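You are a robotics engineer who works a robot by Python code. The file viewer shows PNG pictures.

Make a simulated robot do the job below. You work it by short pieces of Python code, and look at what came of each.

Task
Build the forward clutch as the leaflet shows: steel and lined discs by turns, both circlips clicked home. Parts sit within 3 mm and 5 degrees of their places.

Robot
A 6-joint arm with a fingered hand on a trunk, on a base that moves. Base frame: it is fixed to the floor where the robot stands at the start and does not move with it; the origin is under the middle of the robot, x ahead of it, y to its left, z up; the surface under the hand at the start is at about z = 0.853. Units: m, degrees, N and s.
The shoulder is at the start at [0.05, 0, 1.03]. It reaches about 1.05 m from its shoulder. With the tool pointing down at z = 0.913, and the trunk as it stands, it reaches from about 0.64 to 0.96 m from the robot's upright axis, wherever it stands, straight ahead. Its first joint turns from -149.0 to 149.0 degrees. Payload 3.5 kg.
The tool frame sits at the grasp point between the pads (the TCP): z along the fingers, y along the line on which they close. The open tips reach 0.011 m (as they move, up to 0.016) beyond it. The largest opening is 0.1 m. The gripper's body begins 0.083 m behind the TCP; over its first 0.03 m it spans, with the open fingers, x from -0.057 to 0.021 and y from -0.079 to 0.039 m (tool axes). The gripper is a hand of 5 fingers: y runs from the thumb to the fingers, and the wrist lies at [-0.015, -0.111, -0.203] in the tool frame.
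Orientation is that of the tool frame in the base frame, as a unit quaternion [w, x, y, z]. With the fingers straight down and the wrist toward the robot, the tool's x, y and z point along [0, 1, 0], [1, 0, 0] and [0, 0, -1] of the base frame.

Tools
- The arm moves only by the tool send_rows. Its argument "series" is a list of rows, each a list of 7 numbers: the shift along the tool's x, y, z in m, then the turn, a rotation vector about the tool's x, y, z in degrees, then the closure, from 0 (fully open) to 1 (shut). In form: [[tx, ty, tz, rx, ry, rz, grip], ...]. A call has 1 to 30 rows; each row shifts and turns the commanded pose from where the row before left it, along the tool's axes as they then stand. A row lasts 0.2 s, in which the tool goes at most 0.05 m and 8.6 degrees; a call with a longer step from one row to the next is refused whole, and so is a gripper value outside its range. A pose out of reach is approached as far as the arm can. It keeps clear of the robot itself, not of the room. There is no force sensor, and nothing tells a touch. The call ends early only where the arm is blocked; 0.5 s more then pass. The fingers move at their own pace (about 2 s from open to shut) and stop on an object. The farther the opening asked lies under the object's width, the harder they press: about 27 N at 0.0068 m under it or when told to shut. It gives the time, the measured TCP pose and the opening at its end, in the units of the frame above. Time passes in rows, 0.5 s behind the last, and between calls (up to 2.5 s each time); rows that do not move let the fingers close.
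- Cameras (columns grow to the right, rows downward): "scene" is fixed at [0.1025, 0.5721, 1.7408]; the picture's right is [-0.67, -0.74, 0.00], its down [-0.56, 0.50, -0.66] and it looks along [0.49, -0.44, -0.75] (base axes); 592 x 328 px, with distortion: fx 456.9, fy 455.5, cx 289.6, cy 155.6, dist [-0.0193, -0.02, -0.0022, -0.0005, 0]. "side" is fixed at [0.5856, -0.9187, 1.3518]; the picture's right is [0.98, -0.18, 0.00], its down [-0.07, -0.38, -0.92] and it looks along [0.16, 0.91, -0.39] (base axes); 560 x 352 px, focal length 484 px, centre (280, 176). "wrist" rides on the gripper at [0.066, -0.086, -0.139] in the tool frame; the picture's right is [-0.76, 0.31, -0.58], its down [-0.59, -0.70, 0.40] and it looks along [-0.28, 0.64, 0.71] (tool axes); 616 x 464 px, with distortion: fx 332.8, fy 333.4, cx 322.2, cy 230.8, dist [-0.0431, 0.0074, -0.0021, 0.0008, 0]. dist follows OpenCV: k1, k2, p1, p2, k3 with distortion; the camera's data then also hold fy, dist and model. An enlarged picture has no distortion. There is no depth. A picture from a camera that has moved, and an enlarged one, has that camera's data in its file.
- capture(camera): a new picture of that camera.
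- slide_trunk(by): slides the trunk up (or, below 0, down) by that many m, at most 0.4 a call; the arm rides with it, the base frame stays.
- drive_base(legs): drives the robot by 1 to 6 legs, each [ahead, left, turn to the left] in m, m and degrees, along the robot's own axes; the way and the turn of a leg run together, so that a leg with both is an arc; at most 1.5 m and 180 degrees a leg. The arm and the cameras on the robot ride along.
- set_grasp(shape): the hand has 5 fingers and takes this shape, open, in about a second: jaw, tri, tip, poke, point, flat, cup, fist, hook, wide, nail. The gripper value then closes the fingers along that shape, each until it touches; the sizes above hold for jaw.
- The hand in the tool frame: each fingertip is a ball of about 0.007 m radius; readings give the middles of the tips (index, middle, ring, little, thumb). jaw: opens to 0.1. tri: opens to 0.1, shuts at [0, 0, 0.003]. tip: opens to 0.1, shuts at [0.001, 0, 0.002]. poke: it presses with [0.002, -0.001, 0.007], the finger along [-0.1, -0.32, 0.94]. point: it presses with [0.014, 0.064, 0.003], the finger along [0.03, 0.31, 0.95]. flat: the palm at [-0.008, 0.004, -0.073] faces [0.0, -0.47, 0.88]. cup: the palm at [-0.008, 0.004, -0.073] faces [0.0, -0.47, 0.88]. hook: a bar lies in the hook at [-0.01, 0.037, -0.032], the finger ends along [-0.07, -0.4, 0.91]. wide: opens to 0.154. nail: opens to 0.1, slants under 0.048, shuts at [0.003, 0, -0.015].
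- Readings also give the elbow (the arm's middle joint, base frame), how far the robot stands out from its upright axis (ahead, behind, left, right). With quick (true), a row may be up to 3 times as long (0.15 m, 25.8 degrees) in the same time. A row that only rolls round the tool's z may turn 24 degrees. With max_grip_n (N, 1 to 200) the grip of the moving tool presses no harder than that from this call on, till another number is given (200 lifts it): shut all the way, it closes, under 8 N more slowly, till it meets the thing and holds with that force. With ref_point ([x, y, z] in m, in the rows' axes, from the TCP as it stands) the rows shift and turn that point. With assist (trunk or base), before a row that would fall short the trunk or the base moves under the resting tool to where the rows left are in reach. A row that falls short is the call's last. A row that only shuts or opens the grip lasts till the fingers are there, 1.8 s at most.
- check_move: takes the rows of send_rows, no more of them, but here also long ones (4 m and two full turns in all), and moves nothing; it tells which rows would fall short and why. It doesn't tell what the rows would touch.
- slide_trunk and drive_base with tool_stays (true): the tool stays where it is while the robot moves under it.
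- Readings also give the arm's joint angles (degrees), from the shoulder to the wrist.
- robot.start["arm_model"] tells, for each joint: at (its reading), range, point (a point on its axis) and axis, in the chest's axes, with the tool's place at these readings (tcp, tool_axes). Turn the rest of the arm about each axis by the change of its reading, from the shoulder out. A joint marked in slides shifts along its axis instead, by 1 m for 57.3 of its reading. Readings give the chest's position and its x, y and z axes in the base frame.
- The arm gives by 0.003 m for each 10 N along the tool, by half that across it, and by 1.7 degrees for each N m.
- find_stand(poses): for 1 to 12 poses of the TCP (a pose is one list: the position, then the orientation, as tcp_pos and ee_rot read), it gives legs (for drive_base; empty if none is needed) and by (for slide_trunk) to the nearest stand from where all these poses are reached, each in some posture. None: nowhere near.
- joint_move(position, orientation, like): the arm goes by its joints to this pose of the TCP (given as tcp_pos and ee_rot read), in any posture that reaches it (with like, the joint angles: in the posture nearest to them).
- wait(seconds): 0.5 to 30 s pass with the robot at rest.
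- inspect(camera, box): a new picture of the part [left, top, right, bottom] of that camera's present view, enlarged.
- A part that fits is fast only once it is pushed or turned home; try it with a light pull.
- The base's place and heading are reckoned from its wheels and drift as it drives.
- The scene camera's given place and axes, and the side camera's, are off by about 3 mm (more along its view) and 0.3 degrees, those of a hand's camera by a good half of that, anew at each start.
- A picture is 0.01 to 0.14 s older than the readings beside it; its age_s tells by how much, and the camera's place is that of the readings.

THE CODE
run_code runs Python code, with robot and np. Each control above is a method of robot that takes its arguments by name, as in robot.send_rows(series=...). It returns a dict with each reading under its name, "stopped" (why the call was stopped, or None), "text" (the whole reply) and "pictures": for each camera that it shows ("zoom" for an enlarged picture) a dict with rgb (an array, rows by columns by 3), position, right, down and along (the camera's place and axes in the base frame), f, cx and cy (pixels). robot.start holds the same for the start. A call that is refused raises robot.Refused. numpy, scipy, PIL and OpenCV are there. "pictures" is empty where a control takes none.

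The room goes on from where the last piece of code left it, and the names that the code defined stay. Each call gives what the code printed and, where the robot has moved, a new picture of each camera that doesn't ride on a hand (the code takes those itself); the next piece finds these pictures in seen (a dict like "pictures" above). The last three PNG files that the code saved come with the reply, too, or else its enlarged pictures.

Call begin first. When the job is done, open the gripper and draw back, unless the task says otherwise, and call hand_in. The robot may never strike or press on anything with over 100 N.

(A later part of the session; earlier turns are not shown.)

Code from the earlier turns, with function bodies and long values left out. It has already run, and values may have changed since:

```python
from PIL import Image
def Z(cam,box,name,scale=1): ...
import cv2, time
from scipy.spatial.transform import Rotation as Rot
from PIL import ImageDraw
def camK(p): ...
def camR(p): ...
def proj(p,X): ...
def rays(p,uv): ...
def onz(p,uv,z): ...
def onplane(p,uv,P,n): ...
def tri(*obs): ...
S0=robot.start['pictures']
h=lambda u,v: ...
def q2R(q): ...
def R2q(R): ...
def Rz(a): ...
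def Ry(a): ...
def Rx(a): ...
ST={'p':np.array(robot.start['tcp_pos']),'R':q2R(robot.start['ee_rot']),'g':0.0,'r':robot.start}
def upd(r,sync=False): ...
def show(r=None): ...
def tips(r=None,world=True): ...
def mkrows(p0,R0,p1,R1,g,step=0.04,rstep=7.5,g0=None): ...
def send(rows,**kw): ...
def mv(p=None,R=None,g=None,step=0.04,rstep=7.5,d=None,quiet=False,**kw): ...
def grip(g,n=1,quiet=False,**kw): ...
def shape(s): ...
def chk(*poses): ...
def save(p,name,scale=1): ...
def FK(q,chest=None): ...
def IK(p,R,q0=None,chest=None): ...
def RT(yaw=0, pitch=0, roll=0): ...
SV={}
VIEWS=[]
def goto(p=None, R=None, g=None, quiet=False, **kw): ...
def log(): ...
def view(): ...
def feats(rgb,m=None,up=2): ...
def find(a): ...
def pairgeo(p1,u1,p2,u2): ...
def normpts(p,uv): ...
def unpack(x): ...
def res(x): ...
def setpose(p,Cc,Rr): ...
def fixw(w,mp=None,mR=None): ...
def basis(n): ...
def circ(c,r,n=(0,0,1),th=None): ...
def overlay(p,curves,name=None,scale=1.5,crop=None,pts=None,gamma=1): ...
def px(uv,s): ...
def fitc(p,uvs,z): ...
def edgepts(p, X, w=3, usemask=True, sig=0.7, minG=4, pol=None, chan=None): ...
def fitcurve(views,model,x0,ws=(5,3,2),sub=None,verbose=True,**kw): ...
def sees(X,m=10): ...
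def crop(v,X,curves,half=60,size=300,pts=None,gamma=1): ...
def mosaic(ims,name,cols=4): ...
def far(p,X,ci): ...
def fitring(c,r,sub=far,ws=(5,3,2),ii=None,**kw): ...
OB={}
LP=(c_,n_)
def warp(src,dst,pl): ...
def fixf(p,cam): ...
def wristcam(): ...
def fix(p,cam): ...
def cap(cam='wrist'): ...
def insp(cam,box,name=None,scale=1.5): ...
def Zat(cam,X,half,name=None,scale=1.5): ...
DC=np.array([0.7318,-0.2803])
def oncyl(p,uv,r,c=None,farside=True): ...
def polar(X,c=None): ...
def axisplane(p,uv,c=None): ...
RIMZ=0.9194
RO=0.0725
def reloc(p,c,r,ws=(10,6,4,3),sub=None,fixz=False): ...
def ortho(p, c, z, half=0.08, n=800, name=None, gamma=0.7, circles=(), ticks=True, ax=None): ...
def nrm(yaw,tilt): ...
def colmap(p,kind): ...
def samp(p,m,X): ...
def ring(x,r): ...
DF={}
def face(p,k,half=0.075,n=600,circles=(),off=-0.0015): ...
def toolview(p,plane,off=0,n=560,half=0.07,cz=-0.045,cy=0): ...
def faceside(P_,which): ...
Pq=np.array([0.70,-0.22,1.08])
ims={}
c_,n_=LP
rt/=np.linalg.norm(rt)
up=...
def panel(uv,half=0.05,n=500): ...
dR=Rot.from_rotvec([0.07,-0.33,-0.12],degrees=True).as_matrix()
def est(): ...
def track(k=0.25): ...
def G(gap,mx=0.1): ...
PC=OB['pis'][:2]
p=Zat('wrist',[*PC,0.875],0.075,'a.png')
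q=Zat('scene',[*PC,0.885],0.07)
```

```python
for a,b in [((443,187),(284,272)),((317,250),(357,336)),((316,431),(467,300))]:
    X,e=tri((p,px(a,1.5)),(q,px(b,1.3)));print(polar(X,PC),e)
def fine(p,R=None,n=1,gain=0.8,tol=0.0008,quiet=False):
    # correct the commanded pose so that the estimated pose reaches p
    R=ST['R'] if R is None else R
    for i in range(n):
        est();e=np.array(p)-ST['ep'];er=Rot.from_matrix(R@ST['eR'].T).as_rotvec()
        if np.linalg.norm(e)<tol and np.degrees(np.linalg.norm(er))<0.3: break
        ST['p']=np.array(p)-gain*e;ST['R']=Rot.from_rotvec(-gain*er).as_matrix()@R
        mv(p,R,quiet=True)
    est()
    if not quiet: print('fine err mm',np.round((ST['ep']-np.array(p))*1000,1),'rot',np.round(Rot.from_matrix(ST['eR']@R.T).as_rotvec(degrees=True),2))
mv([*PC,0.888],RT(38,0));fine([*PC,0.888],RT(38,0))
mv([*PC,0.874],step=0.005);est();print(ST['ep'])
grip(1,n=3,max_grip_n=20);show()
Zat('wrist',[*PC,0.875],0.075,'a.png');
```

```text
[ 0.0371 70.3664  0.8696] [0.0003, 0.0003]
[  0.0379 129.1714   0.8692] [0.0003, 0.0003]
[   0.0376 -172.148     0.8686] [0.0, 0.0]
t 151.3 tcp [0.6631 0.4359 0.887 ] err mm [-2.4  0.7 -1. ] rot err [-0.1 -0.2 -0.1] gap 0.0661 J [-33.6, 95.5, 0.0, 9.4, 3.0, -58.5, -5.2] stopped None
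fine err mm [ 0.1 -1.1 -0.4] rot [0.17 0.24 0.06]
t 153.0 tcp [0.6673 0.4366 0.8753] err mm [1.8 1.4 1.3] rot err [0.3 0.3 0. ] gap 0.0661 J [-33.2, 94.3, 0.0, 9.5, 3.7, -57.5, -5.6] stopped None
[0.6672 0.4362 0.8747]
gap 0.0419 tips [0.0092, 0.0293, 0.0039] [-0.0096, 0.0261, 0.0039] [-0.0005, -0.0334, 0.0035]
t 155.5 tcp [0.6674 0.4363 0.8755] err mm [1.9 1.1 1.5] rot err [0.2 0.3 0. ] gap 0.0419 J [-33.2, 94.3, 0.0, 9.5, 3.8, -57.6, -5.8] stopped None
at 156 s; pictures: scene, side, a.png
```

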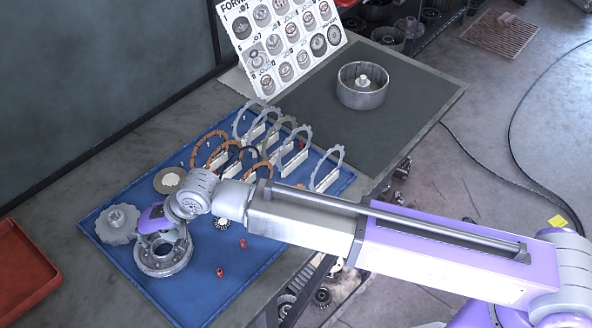

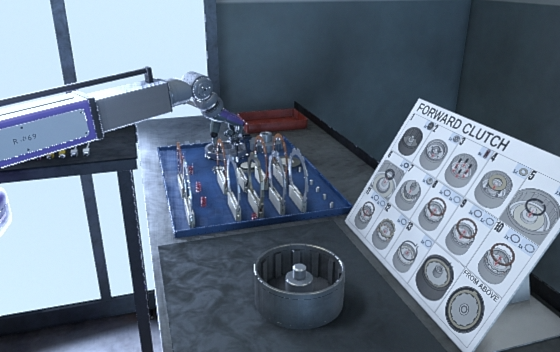

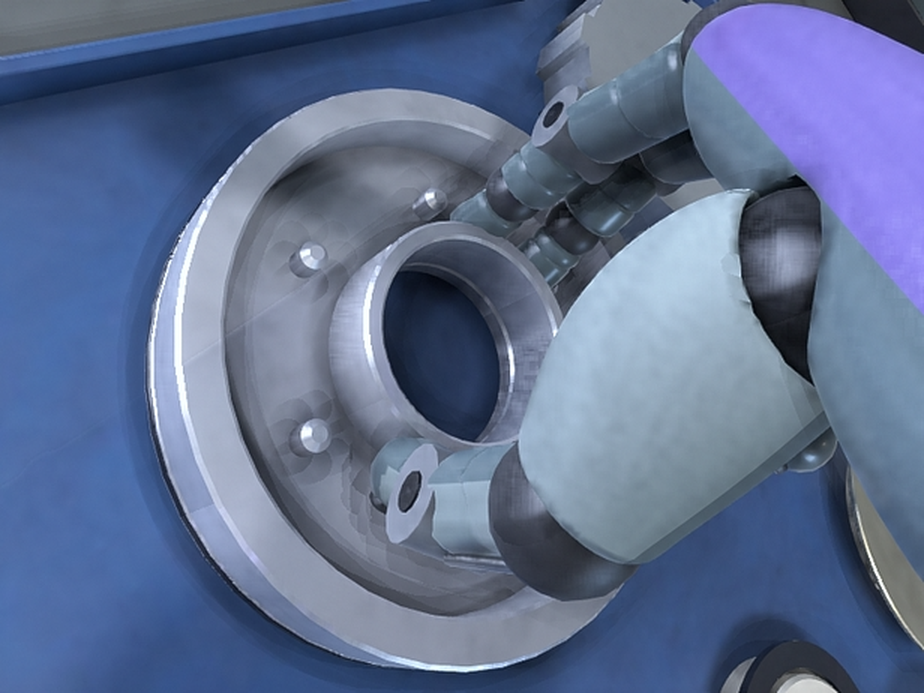

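```python
mv(d=[0,0,0.03],step=0.006)
print(tips(world=False)[[0,1,4]])
mv(d=[0,0,0.04],step=0.01)
p=Zat('wrist',ST['mp'],0.075);q=Zat('scene',ST['mp'],0.07);s=Zat('side',ST['mp'],0.05)
mosaic([p['rgb'],q['rgb'],s['rgb']],'a.png',2)
```

```text
t 156.9 tcp [0.6664 0.4342 0.903 ] err mm [ 0.9 -1.  -1. ] rot err [ 0.   0.4 -0.1] gap 0.0418 J [-33.2, 96.9, 0.0, 9.6, 3.7, -60.0, -5.5] stopped None
[[ 0.0092  0.0293  0.0039]
 [-0.0096  0.0261  0.0039]
 [-0.0005 -0.0334  0.0035]]
t 158.0 tcp [0.6666 0.4338 0.9446] err mm [ 1.1 -1.4  0.6] rot err [ 0.   0.4 -0.1] gap 0.0414 J [-33.2, 100.4, 0.0, 9.9, 3.6, -63.6, -5.3] stopped None
at 158 s; pictures: scene, side, a.png
```

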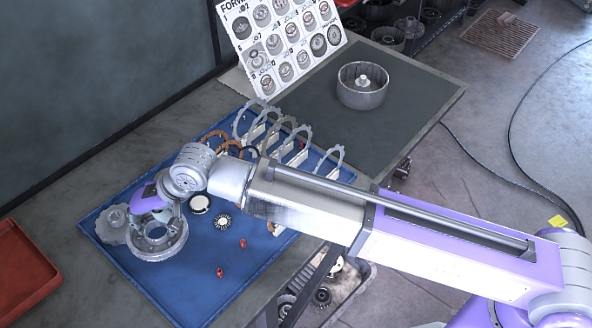

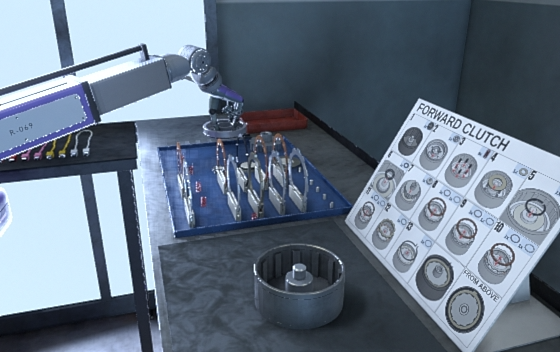

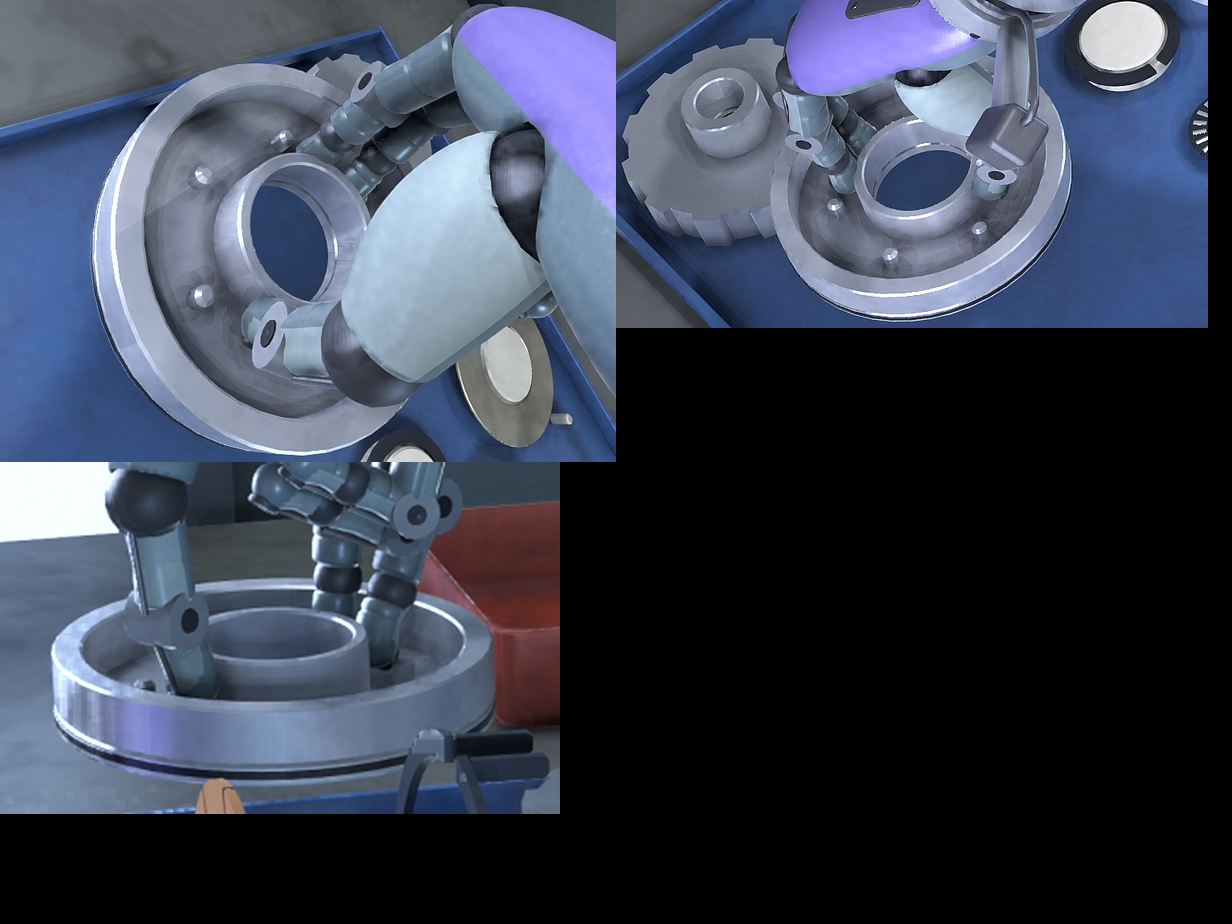

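```python
mv([*PC,1.07],step=0.025,quiet=True)
mv([0.70,0.1,1.08],RT(5,0),step=0.03,quiet=True)
mv([*DC,1.05],RT(-23,0),step=0.03,quiet=True);track()
mv([*DC,0.955],step=0.015);track()
upd(robot.wait(seconds=1));show()
def three(X,half=0.08):
    return [Zat('wrist',X,half),Zat('scene',X,half*0.9),Zat('side',X,half*0.7)]
def nv(a,b): return np.array([a,b,1.])/np.linalg.norm([a,b,1.])
V=three([*DC,0.945])
def far3(p,X,ci):
    c=X.mean(0);d=c-p['position'];d[2]=0;d/=np.linalg.norm(d);s=(X-c)@d/np.linalg.norm(X-c,axis=1)
    return s>-0.1 if ci==0 else s<0.0
def pmodel(x): 
    n=nv(x[3],x[4]);return [circ(x[:3],0.0623,n),circ(x[:3]-0.0203*n,0.0623,n)]
x0=np.r_[ST['mp']+[-0.002,0,0.001],0,0]
xq=fitcurve(V,pmodel,x0,ws=(10,6,4,3),sub=far3)
mosaic([overlay(v,pmodel(xq)+[circ([*DC,RIMZ],RO)],None,1.2) for v in V],'a.png',2)
```

```text
t 168.3 tcp [ 0.7341 -0.2808  0.9527] err mm [ 2.3 -0.5 -2.3] rot err [0.  0.3 0.2] gap 0.0408 J [23.6, 101.6, 0.0, 9.2, 0.6, -64.8, -1.1] stopped None
t 169.3 tcp [ 0.7341 -0.2808  0.9527] err mm [ 1.7 -0.4 -1.7] rot err [0.  0.2 0.1] gap 0.0408 J [23.6, 101.6, 0.0, 9.2, 0.6, -64.8, -1.1] stopped None
fit [ 0.7323 -0.2792  0.9552  0.0068  0.0121] n 304 mad 0.82
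at 169 s; pictures: scene, side, a.png
```

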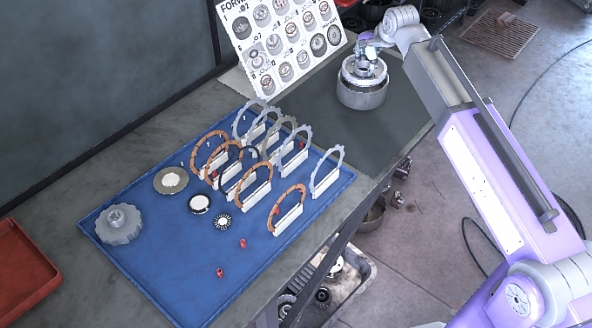

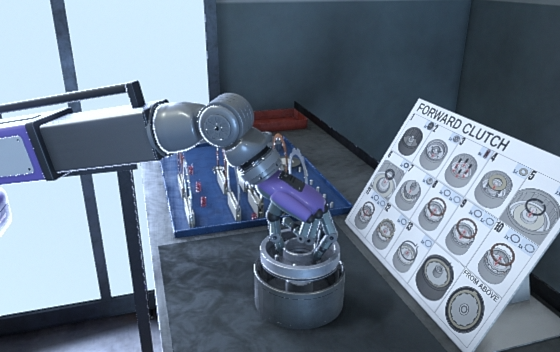

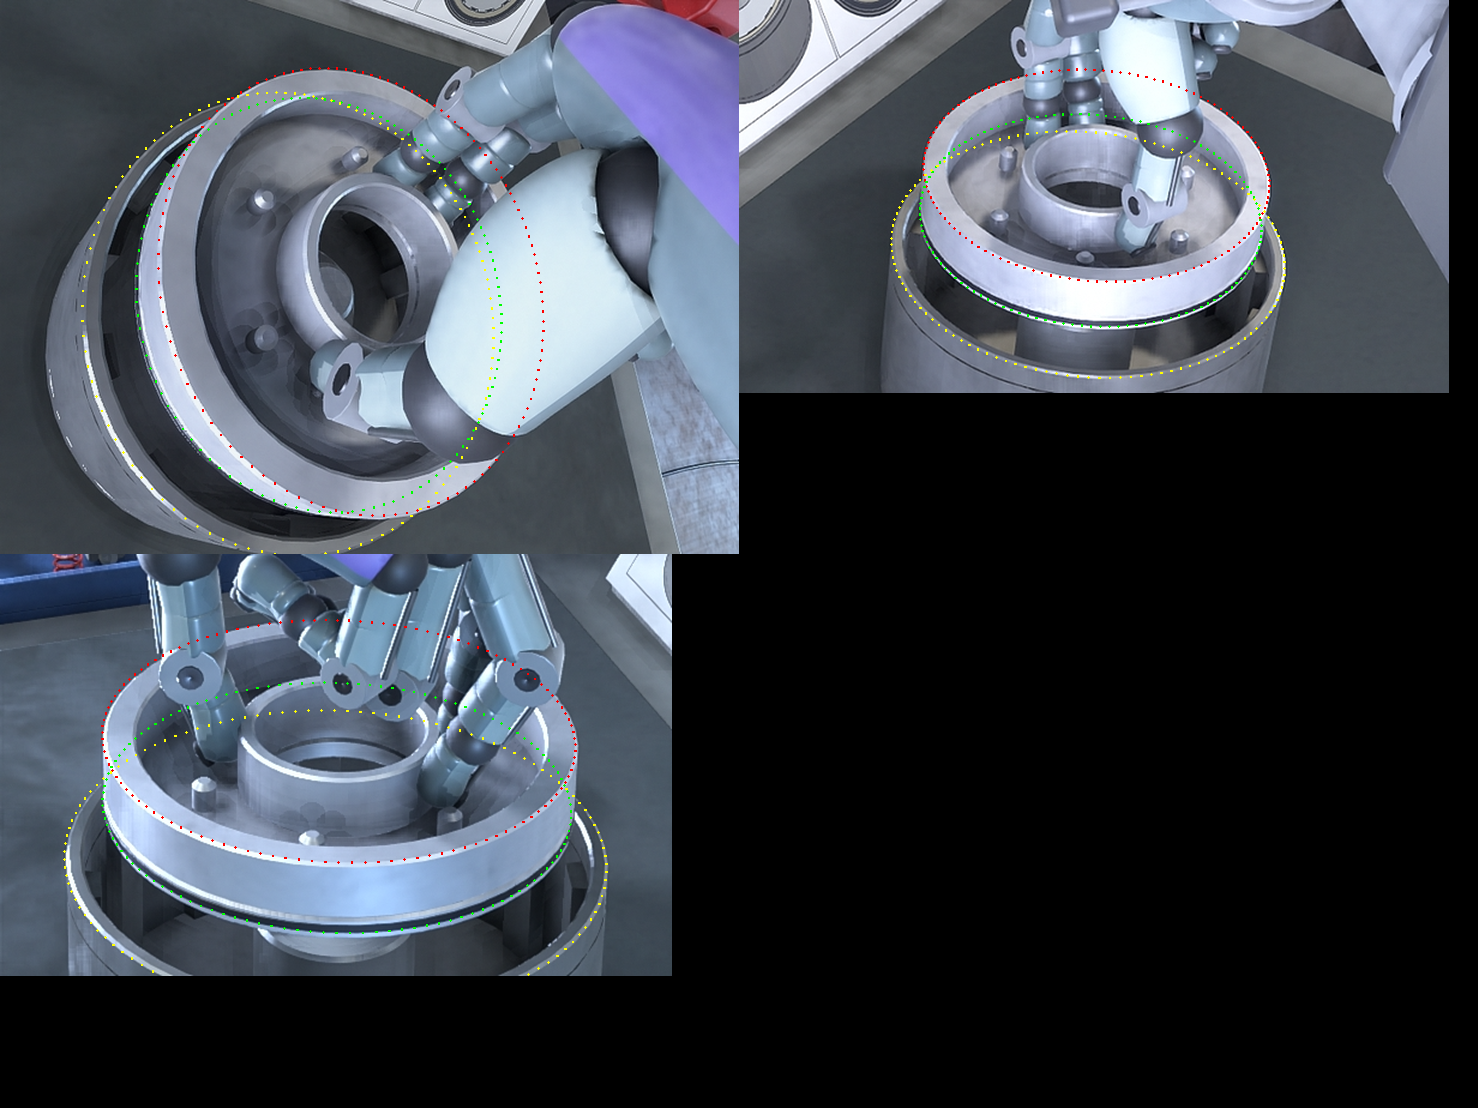

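```python
mv(d=[-0.0005,-0.001,-0.021],step=0.005)
V=three([*DC,0.93])
xq=fitcurve(V[1:],lambda x:[circ(x[:3],0.0623,nv(0.0068,0.012))],[*DC,0.934],ws=(8,5,3),sub=far3)
mosaic([overlay(v,[circ([*DC,xq[2]],0.0623)],None,1.2) for v in V[1:]],'a.png',2)
```

```text
t 170.7 tcp [ 0.7338 -0.2819  0.9329] err mm [ 1.9 -0.5 -0.5] rot err [0.  0.2 0.1] gap 0.0408 J [23.7, 99.8, 0.0, 9.0, 0.6, -63.1, -1.1] stopped None
fit [ 0.7327 -0.2801  0.9345] n 100 mad 0.68
at 171 s; pictures: scene, side, a.png
```

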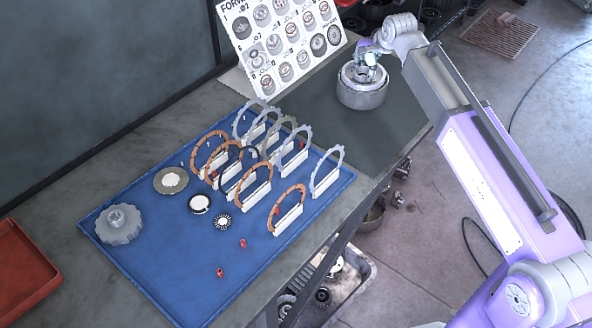

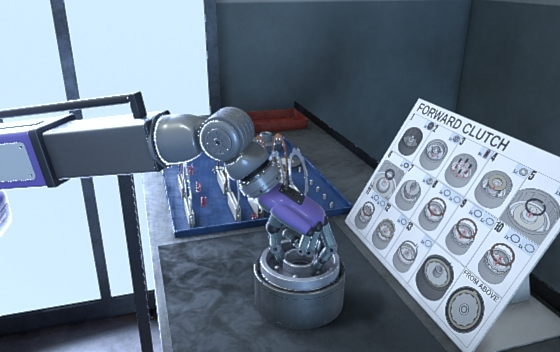

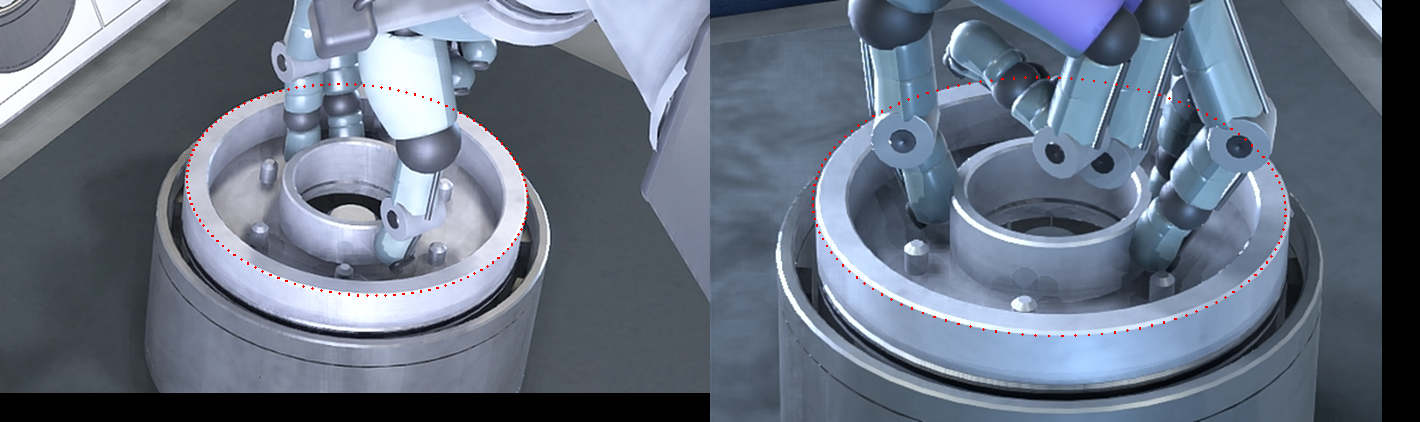

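```python
mv(d=[-0.0007,0,-0.010],step=0.003)
mv(d=[0,0,-0.008],step=0.003)
mv(d=[0,0,-0.008],step=0.003)
print(tips(world=False)[[0,1,4]])
V=three([*DC,0.915])
mosaic([overlay(v,[circ([*DC,ST['mp'][2]+0.002],0.0623)],None,1.2) for v in V[1:]],'a.png',2)
```

```text
t 171.8 tcp [ 0.7324 -0.2819  0.9227] err mm [ 1.2 -0.5 -0.7] rot err [0.  0.2 0.1] gap 0.0408 J [23.8, 98.8, 0.0, 8.9, 0.7, -62.1, -1.2] stopped None
t 172.7 tcp [ 0.7334 -0.2813  0.9142] err mm [ 2.2  0.1 -1.2] rot err [0.2 0.2 0.1] gap 0.0408 J [23.7, 98.0, 0.0, 8.8, 0.6, -61.3, -1.2] stopped None
t 173.6 tcp [ 0.734  -0.2807  0.9078] err mm [2.8 0.7 0.4] rot err [-0.1  0.2  0.2] gap 0.041 J [23.7, 97.4, 0.0, 8.8, 0.6, -60.7, -1.2] stopped None
[[ 0.0093  0.0286  0.0041]
 [-0.0082  0.0255  0.0044]
 [ 0.0001 -0.0335  0.0031]]
at 174 s; pictures: scene, side, a.png
```

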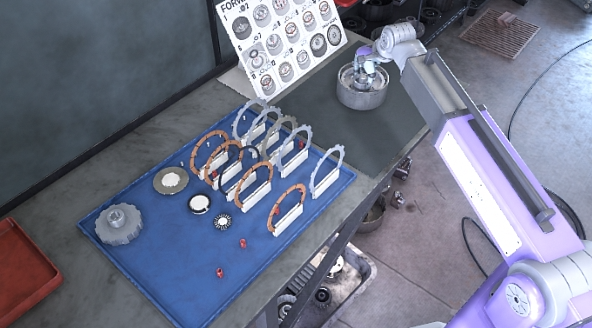

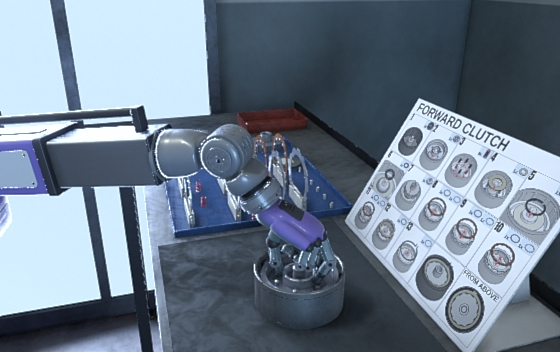

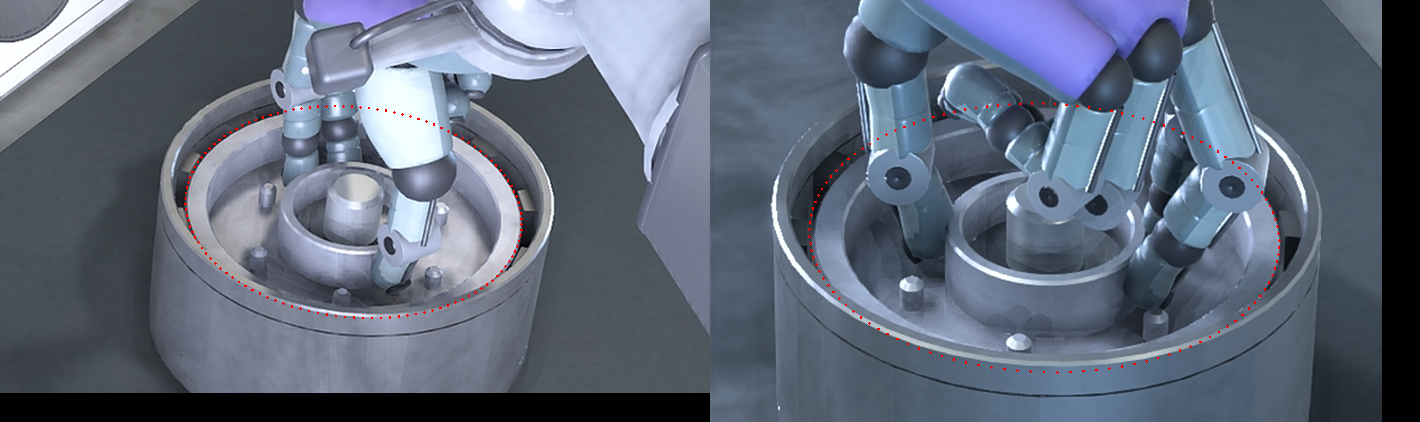

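```python
mv(d=[-0.0005,0,-0.010],step=0.003)
mv(d=[0,0,-0.008],step=0.003)
mv(d=[0,0,-0.005],step=0.002)
print(tips(world=False)[[0,1,4]])
V=three([*DC,0.905])
mosaic([overlay(v,[circ([*DC,ST['mp'][2]+0.002],0.0623),circ([*DC,RIMZ],RO)],None,1.2) for v in V],'a.png',2)
```

```text
t 174.7 tcp [ 0.7329 -0.2828  0.8956] err mm [ 2.2 -1.4 -1.8] rot err [-0.1  0.2  0.2] gap 0.0409 J [23.8, 96.4, 0.0, 8.7, 0.8, -59.7, -1.3] stopped None
t 175.5 tcp [ 0.7326 -0.2826  0.8879] err mm [ 1.9 -1.2 -1.5] rot err [-0.1  0.2  0.2] gap 0.0416 J [23.8, 95.7, 0.0, 8.6, 0.7, -58.9, -1.3] stopped None
t 176.6 tcp [ 0.732  -0.2822  0.8841] err mm [ 1.3 -0.8 -0.3] rot err [-0.1  0.2  0.2] gap 0.0409 J [23.8, 95.3, 0.0, 8.6, 0.7, -58.6, -1.3] stopped None
[[ 0.0093  0.0286  0.0041]
 [-0.0078  0.0257  0.0034]
 [ 0.0011 -0.0336  0.0031]]
at 177 s; pictures: scene, side, a.png
```

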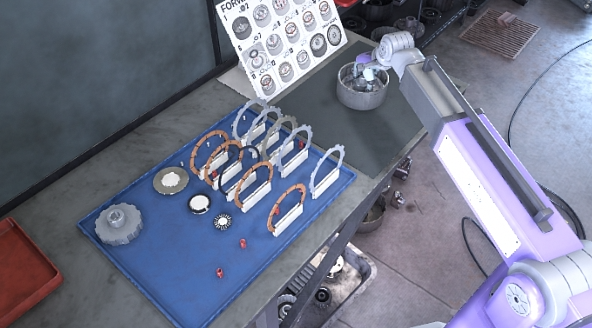

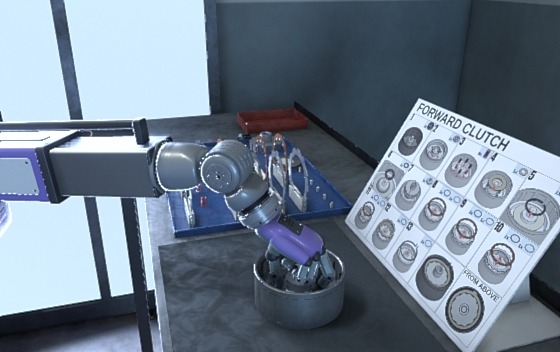

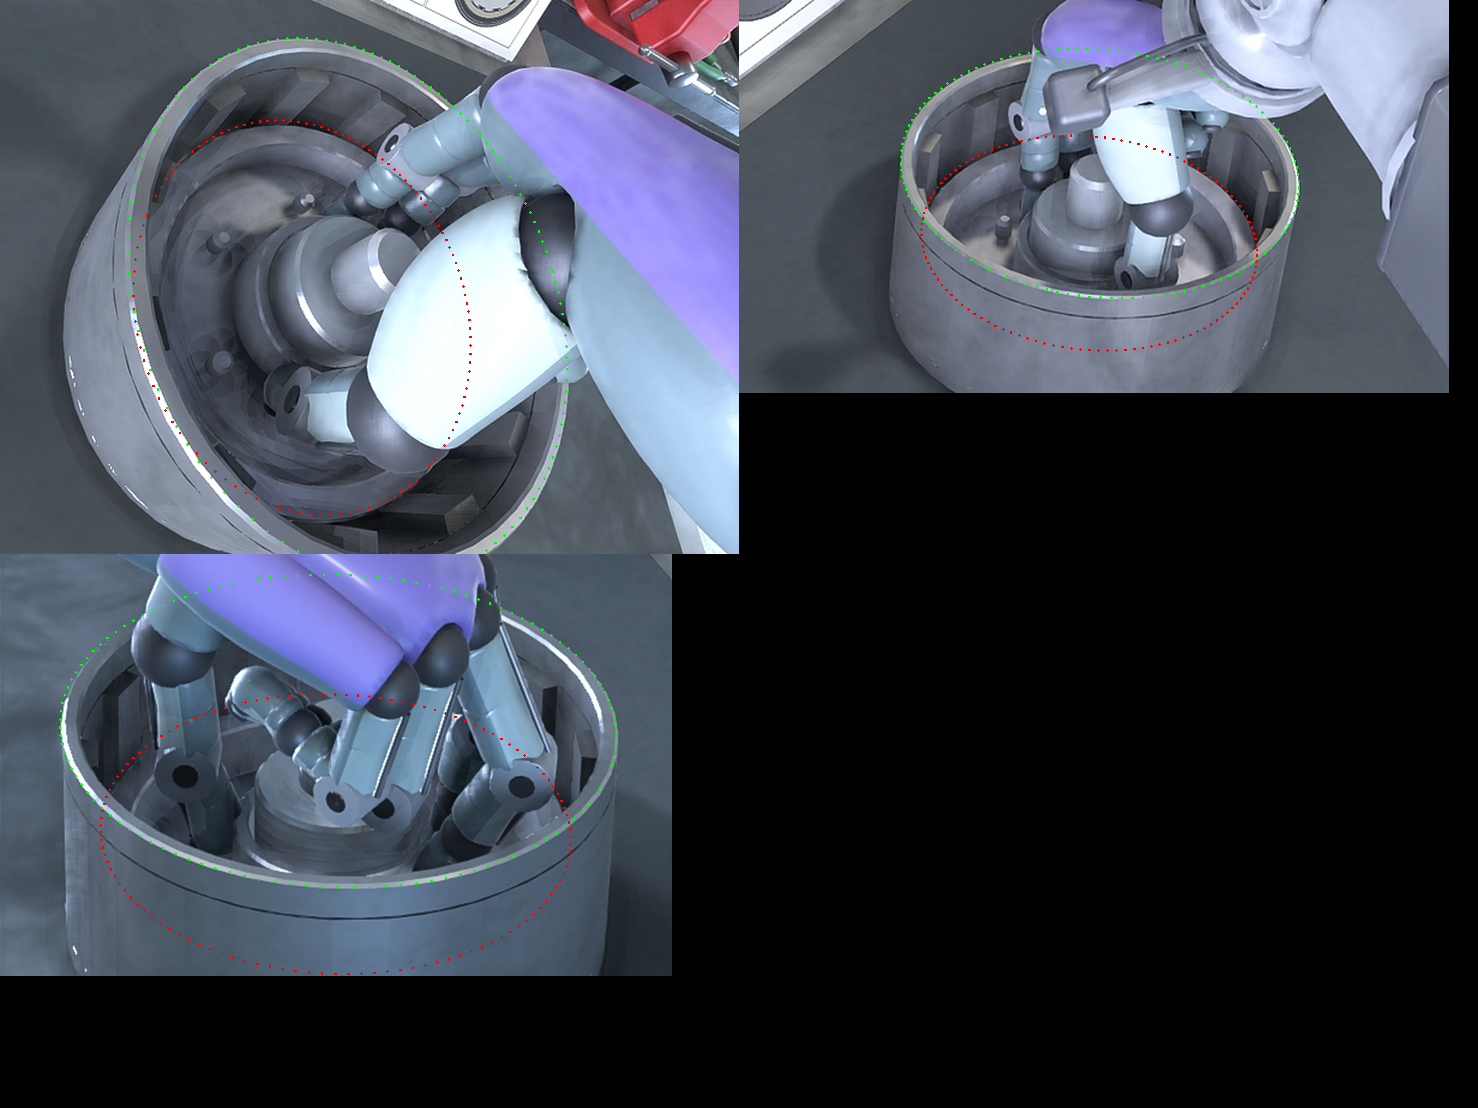

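```python
mv(d=[0,0,-0.004],step=0.002)
mv(d=[0,0,-0.004],step=0.002)
print(tips(world=False)[[0,1,4]])
```

```text
t 177.2 tcp [ 0.7326 -0.2826  0.882 ] err mm [ 1.9 -1.2  1.6] rot err [-0.1  0.2  0.2] gap 0.0409 J [23.7, 95.2, 0.0, 8.6, 0.7, -58.4, -1.2] stopped None
t 177.7 tcp [ 0.732  -0.2816  0.8816] err mm [ 1.3 -0.2  5.2] rot err [-0.1  0.2  0.2] gap 0.0412 J [23.8, 95.0, 0.0, 8.6, 0.7, -58.3, -1.3] stopped None
[[ 0.0085  0.028   0.0034]
 [-0.0078  0.0257  0.0034]
 [ 0.0001 -0.0335  0.003 ]]
at 178 s; pictures: scene, side
```

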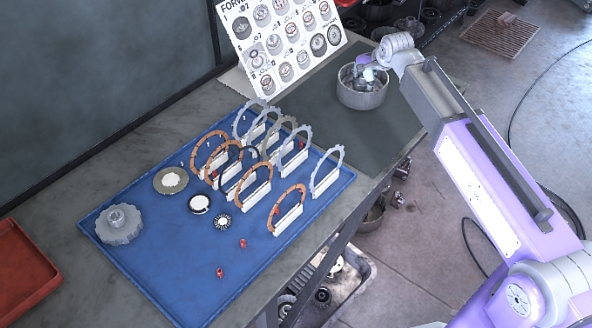

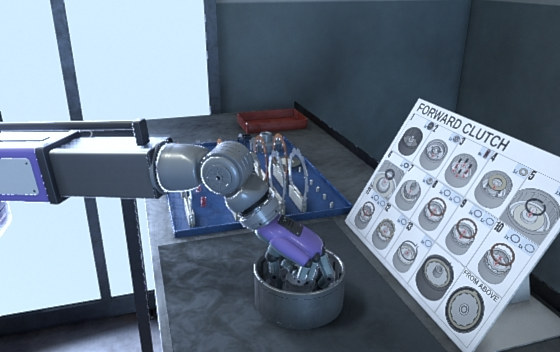

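```python
mv(d=[0,0,0.005],step=0.003)
grip(G(0.058),n=4)
mv(d=[0,0,0.03],step=0.005)
mv(d=[0,0,0.05],step=0.02)
shape('tip');grip(0.88)
def lookdrum(name=None,scale=2,half=0.082,go=True):
    if go: mv([0.70,-0.345,0.985],RT(-10,-22),quiet=True);track()
    w=Zat('wrist',[*DC,0.9],half,name,scale)
    reloc(w,[*DC,RIMZ],RO,sub=lambda p,X,ci:np.ones(len(X),bool),ws=(8,5,3));return w
w=lookdrum();q=Zat('scene',[*DC,0.9],0.07);s=Zat('side',[*DC,0.9],0.055)
mosaic([ortho(w,DC,0.875,0.075,700,circles=(0.0375,)),np.vstack([overlay(q,[circ([*DC,0.8815],0.0273),circ([*DC,0.8815],0.052)],None,1)[:,:560],overlay(s,[circ([*DC,0.8815],0.0273),circ([*DC,0.8815],0.052)],None,1)])],'a.png',2)
```

```text
t 178.3 tcp [ 0.7319 -0.2817  0.8821] err mm [ 1.2 -0.3  0.7] rot err [0.2 0.1 0.3] gap 0.0412 J [23.8, 95.2, 0.0, 8.6, 0.8, -58.5, -1.4] stopped None
gap 0.0601 tips [0.0081, 0.0373, 0.0036] [-0.0088, 0.0371, 0.0024] [0.0002, -0.0371, 0.0028]
t 181.8 tcp [ 0.7339 -0.2814  0.9094] err mm [ 3.2  0.  -2. ] rot err [0.1 0.1 0.2] gap 0.0601 J [23.7, 97.6, 0.0, 8.8, 0.6, -60.9, -1.2] stopped None
t 183.0 tcp [ 0.7327 -0.2803  0.9594] err mm [ 2.   1.1 -2. ] rot err [0.1 0.1 0.2] gap 0.0601 J [23.7, 102.1, 0.0, 9.2, 0.6, -65.4, -1.1] stopped None
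gap 0.013 tips [0.0014, 0.0141, 0.0031] [-0.0092, -0.0127, -0.0322] [-0.0005, -0.0148, 0.0023]
reloc shift mm [ 0.4278 -0.6533 -0.1586]
at 189 s; pictures: scene, side, a.png
```

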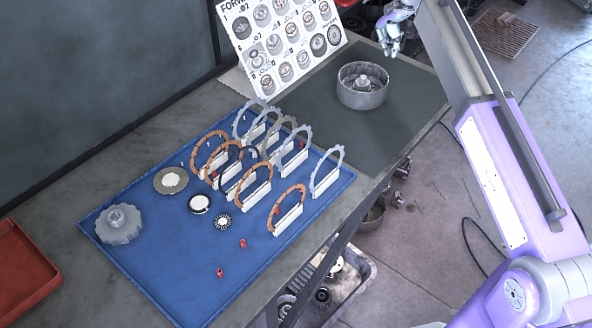

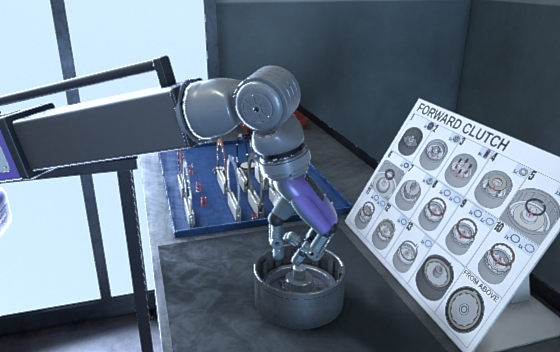

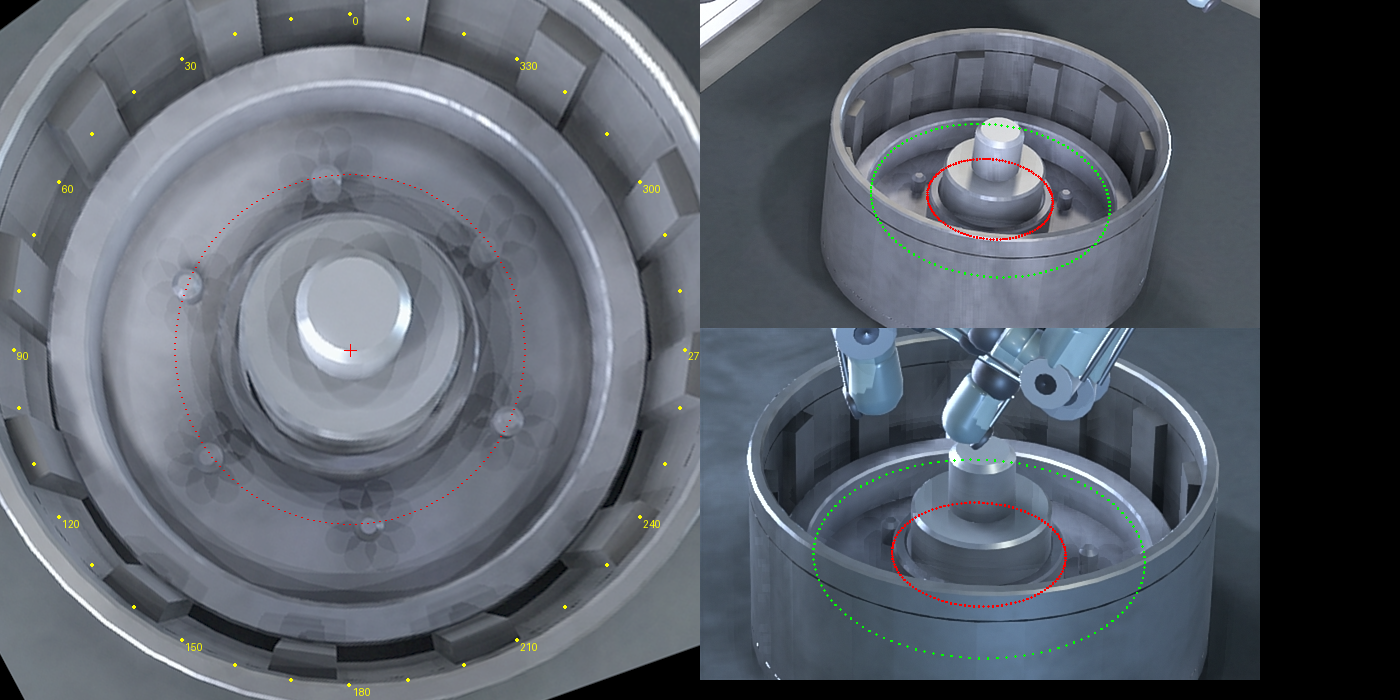

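```python
PINS={a:np.r_[DC+0.0374*np.array([np.cos(np.radians(a)),np.sin(np.radians(a))]),0.875] for a in (7,67,127,187,247,307)}
def redblob(p,X,rad=0.016):
    m=colmap(p,'R');uv=proj(p,X)[0];H,W=m.shape;rp=rad*p['f']/((np.array(X)-p['position'])@p['along'])
    if not(rp<uv[0]<W-rp and rp<uv[1]<H-rp): return None
    yy,xx=np.mgrid[0:H,0:W];b=((m>0.5)&((xx-uv[0])**2+(yy-uv[1])**2<rp**2)).astype(np.uint8)
    if b.sum()<10: return None
    hull=cv2.convexHull(cv2.findNonZero(b));M=cv2.moments(hull)
    if M['m00']<1: return None
    return np.array([M['m10'],M['m01']])/M['m00'],M['m00']/(rp/rad)**2*1e6
SP={}
for n,g in {'a':(0.543,0.372),'b':(0.565,0.296),'c':(0.580,0.182),'d':(0.592,0.095),'e':(0.692,-0.004),'f':(0.763,0.228)}.items():
    X=np.r_[g,0.866]
    for it in range(3):
        ob=[(p,redblob(p,X)) for p in VIEWS[:15]+[SV['r1'],SV['r2']]];ob=[(p,b[0]) for p,b in ob if b is not None and b[1]>95]
        X,e=tri(*ob)
        if it==2:
            ob=[o for o,ee in zip(ob,e) if ee<0.0015] or ob;X,e=tri(*ob)
    SP[n]=X;print(n,X,len(ob),max(e))
def cyl(c,r,z0,z1): return [circ([c[0],c[1],z0],r,th=np.linspace(0,6.28,30)),circ([c[0],c[1],z1],r,th=np.linspace(0,6.28,30))]
ims=[]
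for n in 'abd':
    for cam in ('side','scene'): ims.append(overlay(Zat(cam,SP[n],0.02),cyl(SP[n],0.0062,0.855,0.877),None,0.9))
mosaic(ims,'a.png',2)
```

```text
a [0.5377 0.3775 0.8664] 5 0.0009
b [0.5611 0.2972 0.8663] 6 0.0008
c [0.5783 0.1843 0.8668] 9 0.001
d [0.5882 0.097  0.8677] 5 0.0007
e [ 0.6935 -0.0014  0.8666] 8 0.001
f [0.7625 0.2265 0.8679] 6 0.001
at 189 s; pictures: a.png
```

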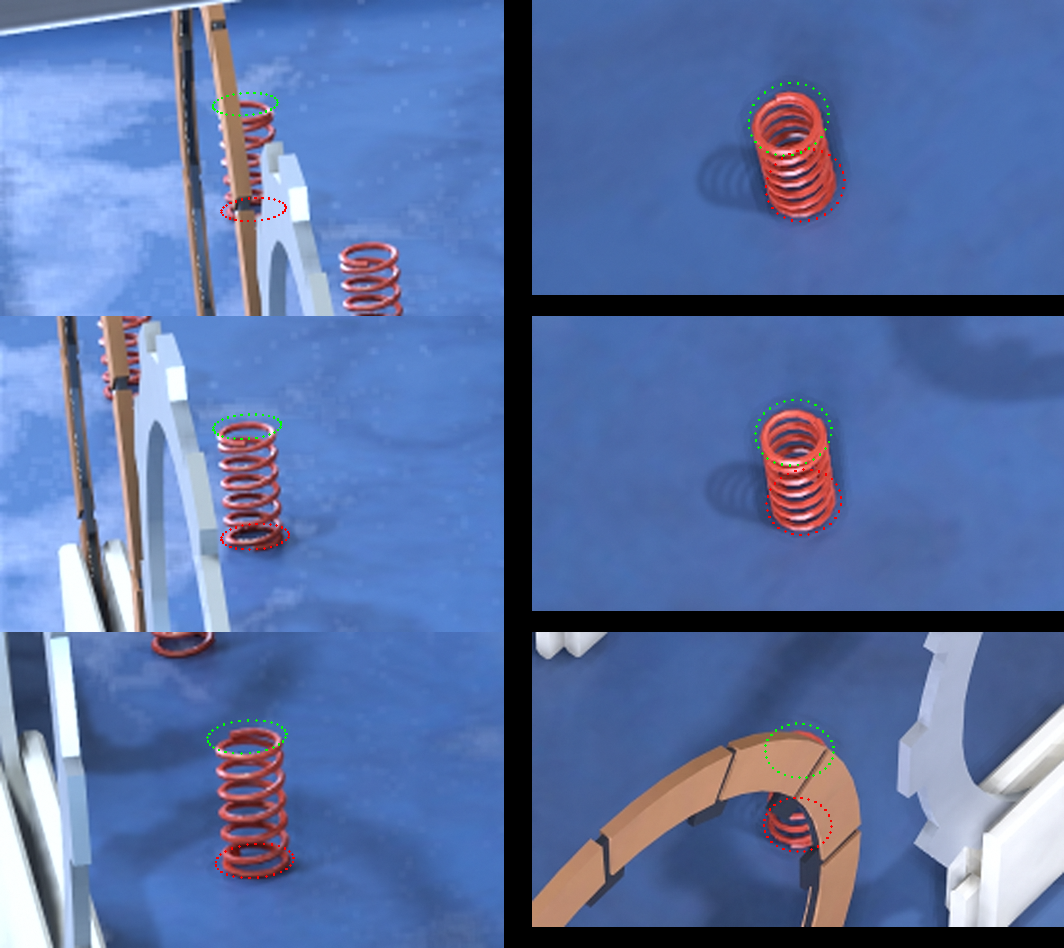

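```python
ims=[]
mv([0.70,-0.27,1.05],RT(-10,0),quiet=True)
for wch in 'xy':
    mv(Pq,faceside(Pq,wch));track()
    c=ST['mp']-0.12*ST['mR'][:,2]+(-0.06*ST['mR'][:,1] if wch=='x' else -0.0*ST['mR'][:,1])
    p=Zat('side',c,0.16);ims.append(toolview(p,'yz' if wch=='x' else 'xz',n=800,half=0.145,cz=-0.125,cy=-0.07 if wch=='x' else 0.0,off=0 if wch=='x' else -0.06))
mosaic(ims,'a.png',2)
print(ST['mR'].T@(S0['side']['position']-ST['mp']))
mv([0.68,-0.15,1.08],RT(-10,0))
```

```text
t 191.3 tcp [ 0.703  -0.2185  1.08  ] err mm [ 3.   1.5 -0. ] rot err [0.2 0.  0.1] gap 0.0125 J [14.6, 113.4, 0.0, 8.1, -13.6, -73.9, -13.4] stopped None
t 195.2 tcp [ 0.7016 -0.2209  1.0787] err mm [ 1.6 -0.9 -1.3] rot err [ 0.1  0.  -0. ] gap 0.0125 J [3.9, 106.7, 0.0, 12.3, -60.1, -103.1, 78.3] stopped None
[-0.0019  0.7604 -0.0023]
t 198.2 tcp [ 0.6798 -0.1501  1.0788] err mm [-0.2 -0.1 -1.2] rot err [-0.2  0.  -0.1] gap 0.0125 J [15.8, 115.2, 0.0, 6.6, 3.4, -78.3, -5.3] stopped None
at 198 s; pictures: scene, side, a.png
```

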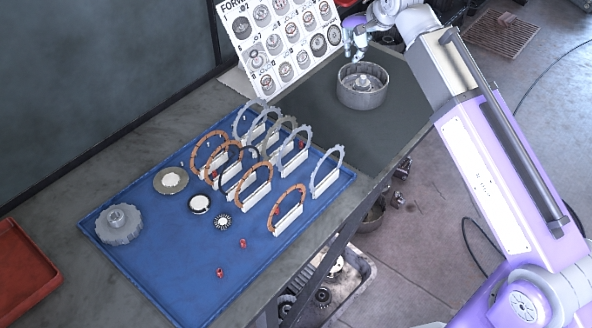

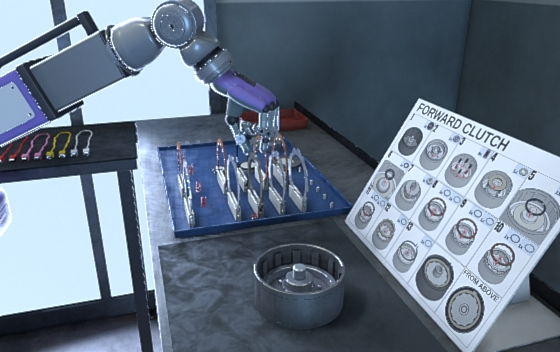

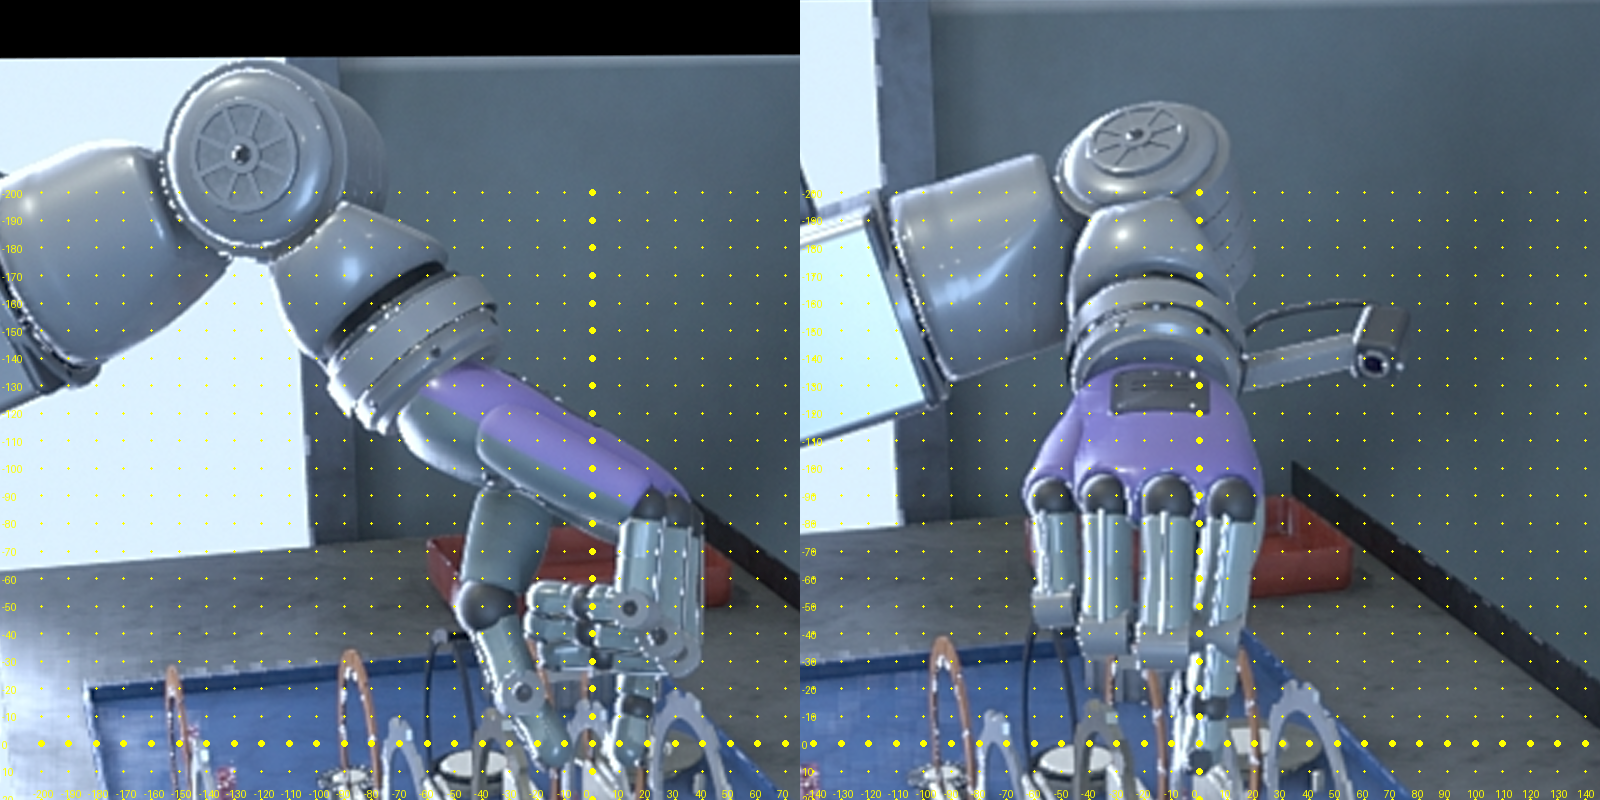

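```python
def box_pts(c,hl,yaw):
    Rb=Rz(yaw);out=[]
    for ax in range(3):
        o=[i for i in range(3) if i!=ax]
        for s1 in(-1,1):
            for s2 in(-1,1):
                for t in np.linspace(-1,1,max(3,int(hl[ax]/0.002))):
                    v=np.zeros(3);v[ax]=t*hl[ax];v[o[0]]=s1*hl[o[0]];v[o[1]]=s2*hl[o[1]];out.append(Rb@v+c)
    return np.array(out)
YAW=6.5;DF['E']=np.array([0.7043,0.0627,0.9245,np.radians(6.5),0]);DF['C']=np.array([0.6885,0.2035,0.9235,np.radians(6.5),0])
bx=[box_pts(np.r_[DF[k][:2],0.8695],(0.007,0.047,0.0145),YAW) for k in ('S1','S2','E','L1','L2')]
s=Zat('side',[0.62,0.03,0.89],0.06);q=Zat('scene',[0.62,0.03,0.89],0.08)
mosaic([overlay(s,bx,None,1.5),overlay(q,bx,None,1.5)],'a.png',1)
print('tray rim',onz(SV['sc_a'],px([(785,237),(470,35),(520,505)],1.6),0.866))
print('table edge',onz(S0['scene'],[(228,328),(300,255),(385,172),(467,85),(410,60)],0.853))
print('mat',onz(S0['scene'],[(373,177),(461,86),(358,39),(268,102)],0.853))
```

```text
tray rim [[ 0.5264 -0.0343  0.866 ]
 [ 0.7149 -0.016   0.866 ]
 [ 0.5037  0.1532  0.866 ]]
table edge [[ 0.4377  0.434   0.853 ]
 [ 0.4608  0.2194  0.853 ]
 [ 0.4885 -0.1008  0.853 ]
 [ 0.542  -0.5505  0.853 ]
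 [ 0.7367 -0.5229  0.853 ]]
mat [[ 0.4982 -0.066   0.853 ]
 [ 0.5517 -0.533   0.853 ]
 [ 0.9284 -0.4872  0.853 ]
 [ 0.8904 -0.0551  0.853 ]]
at 198 s; pictures: a.png
```

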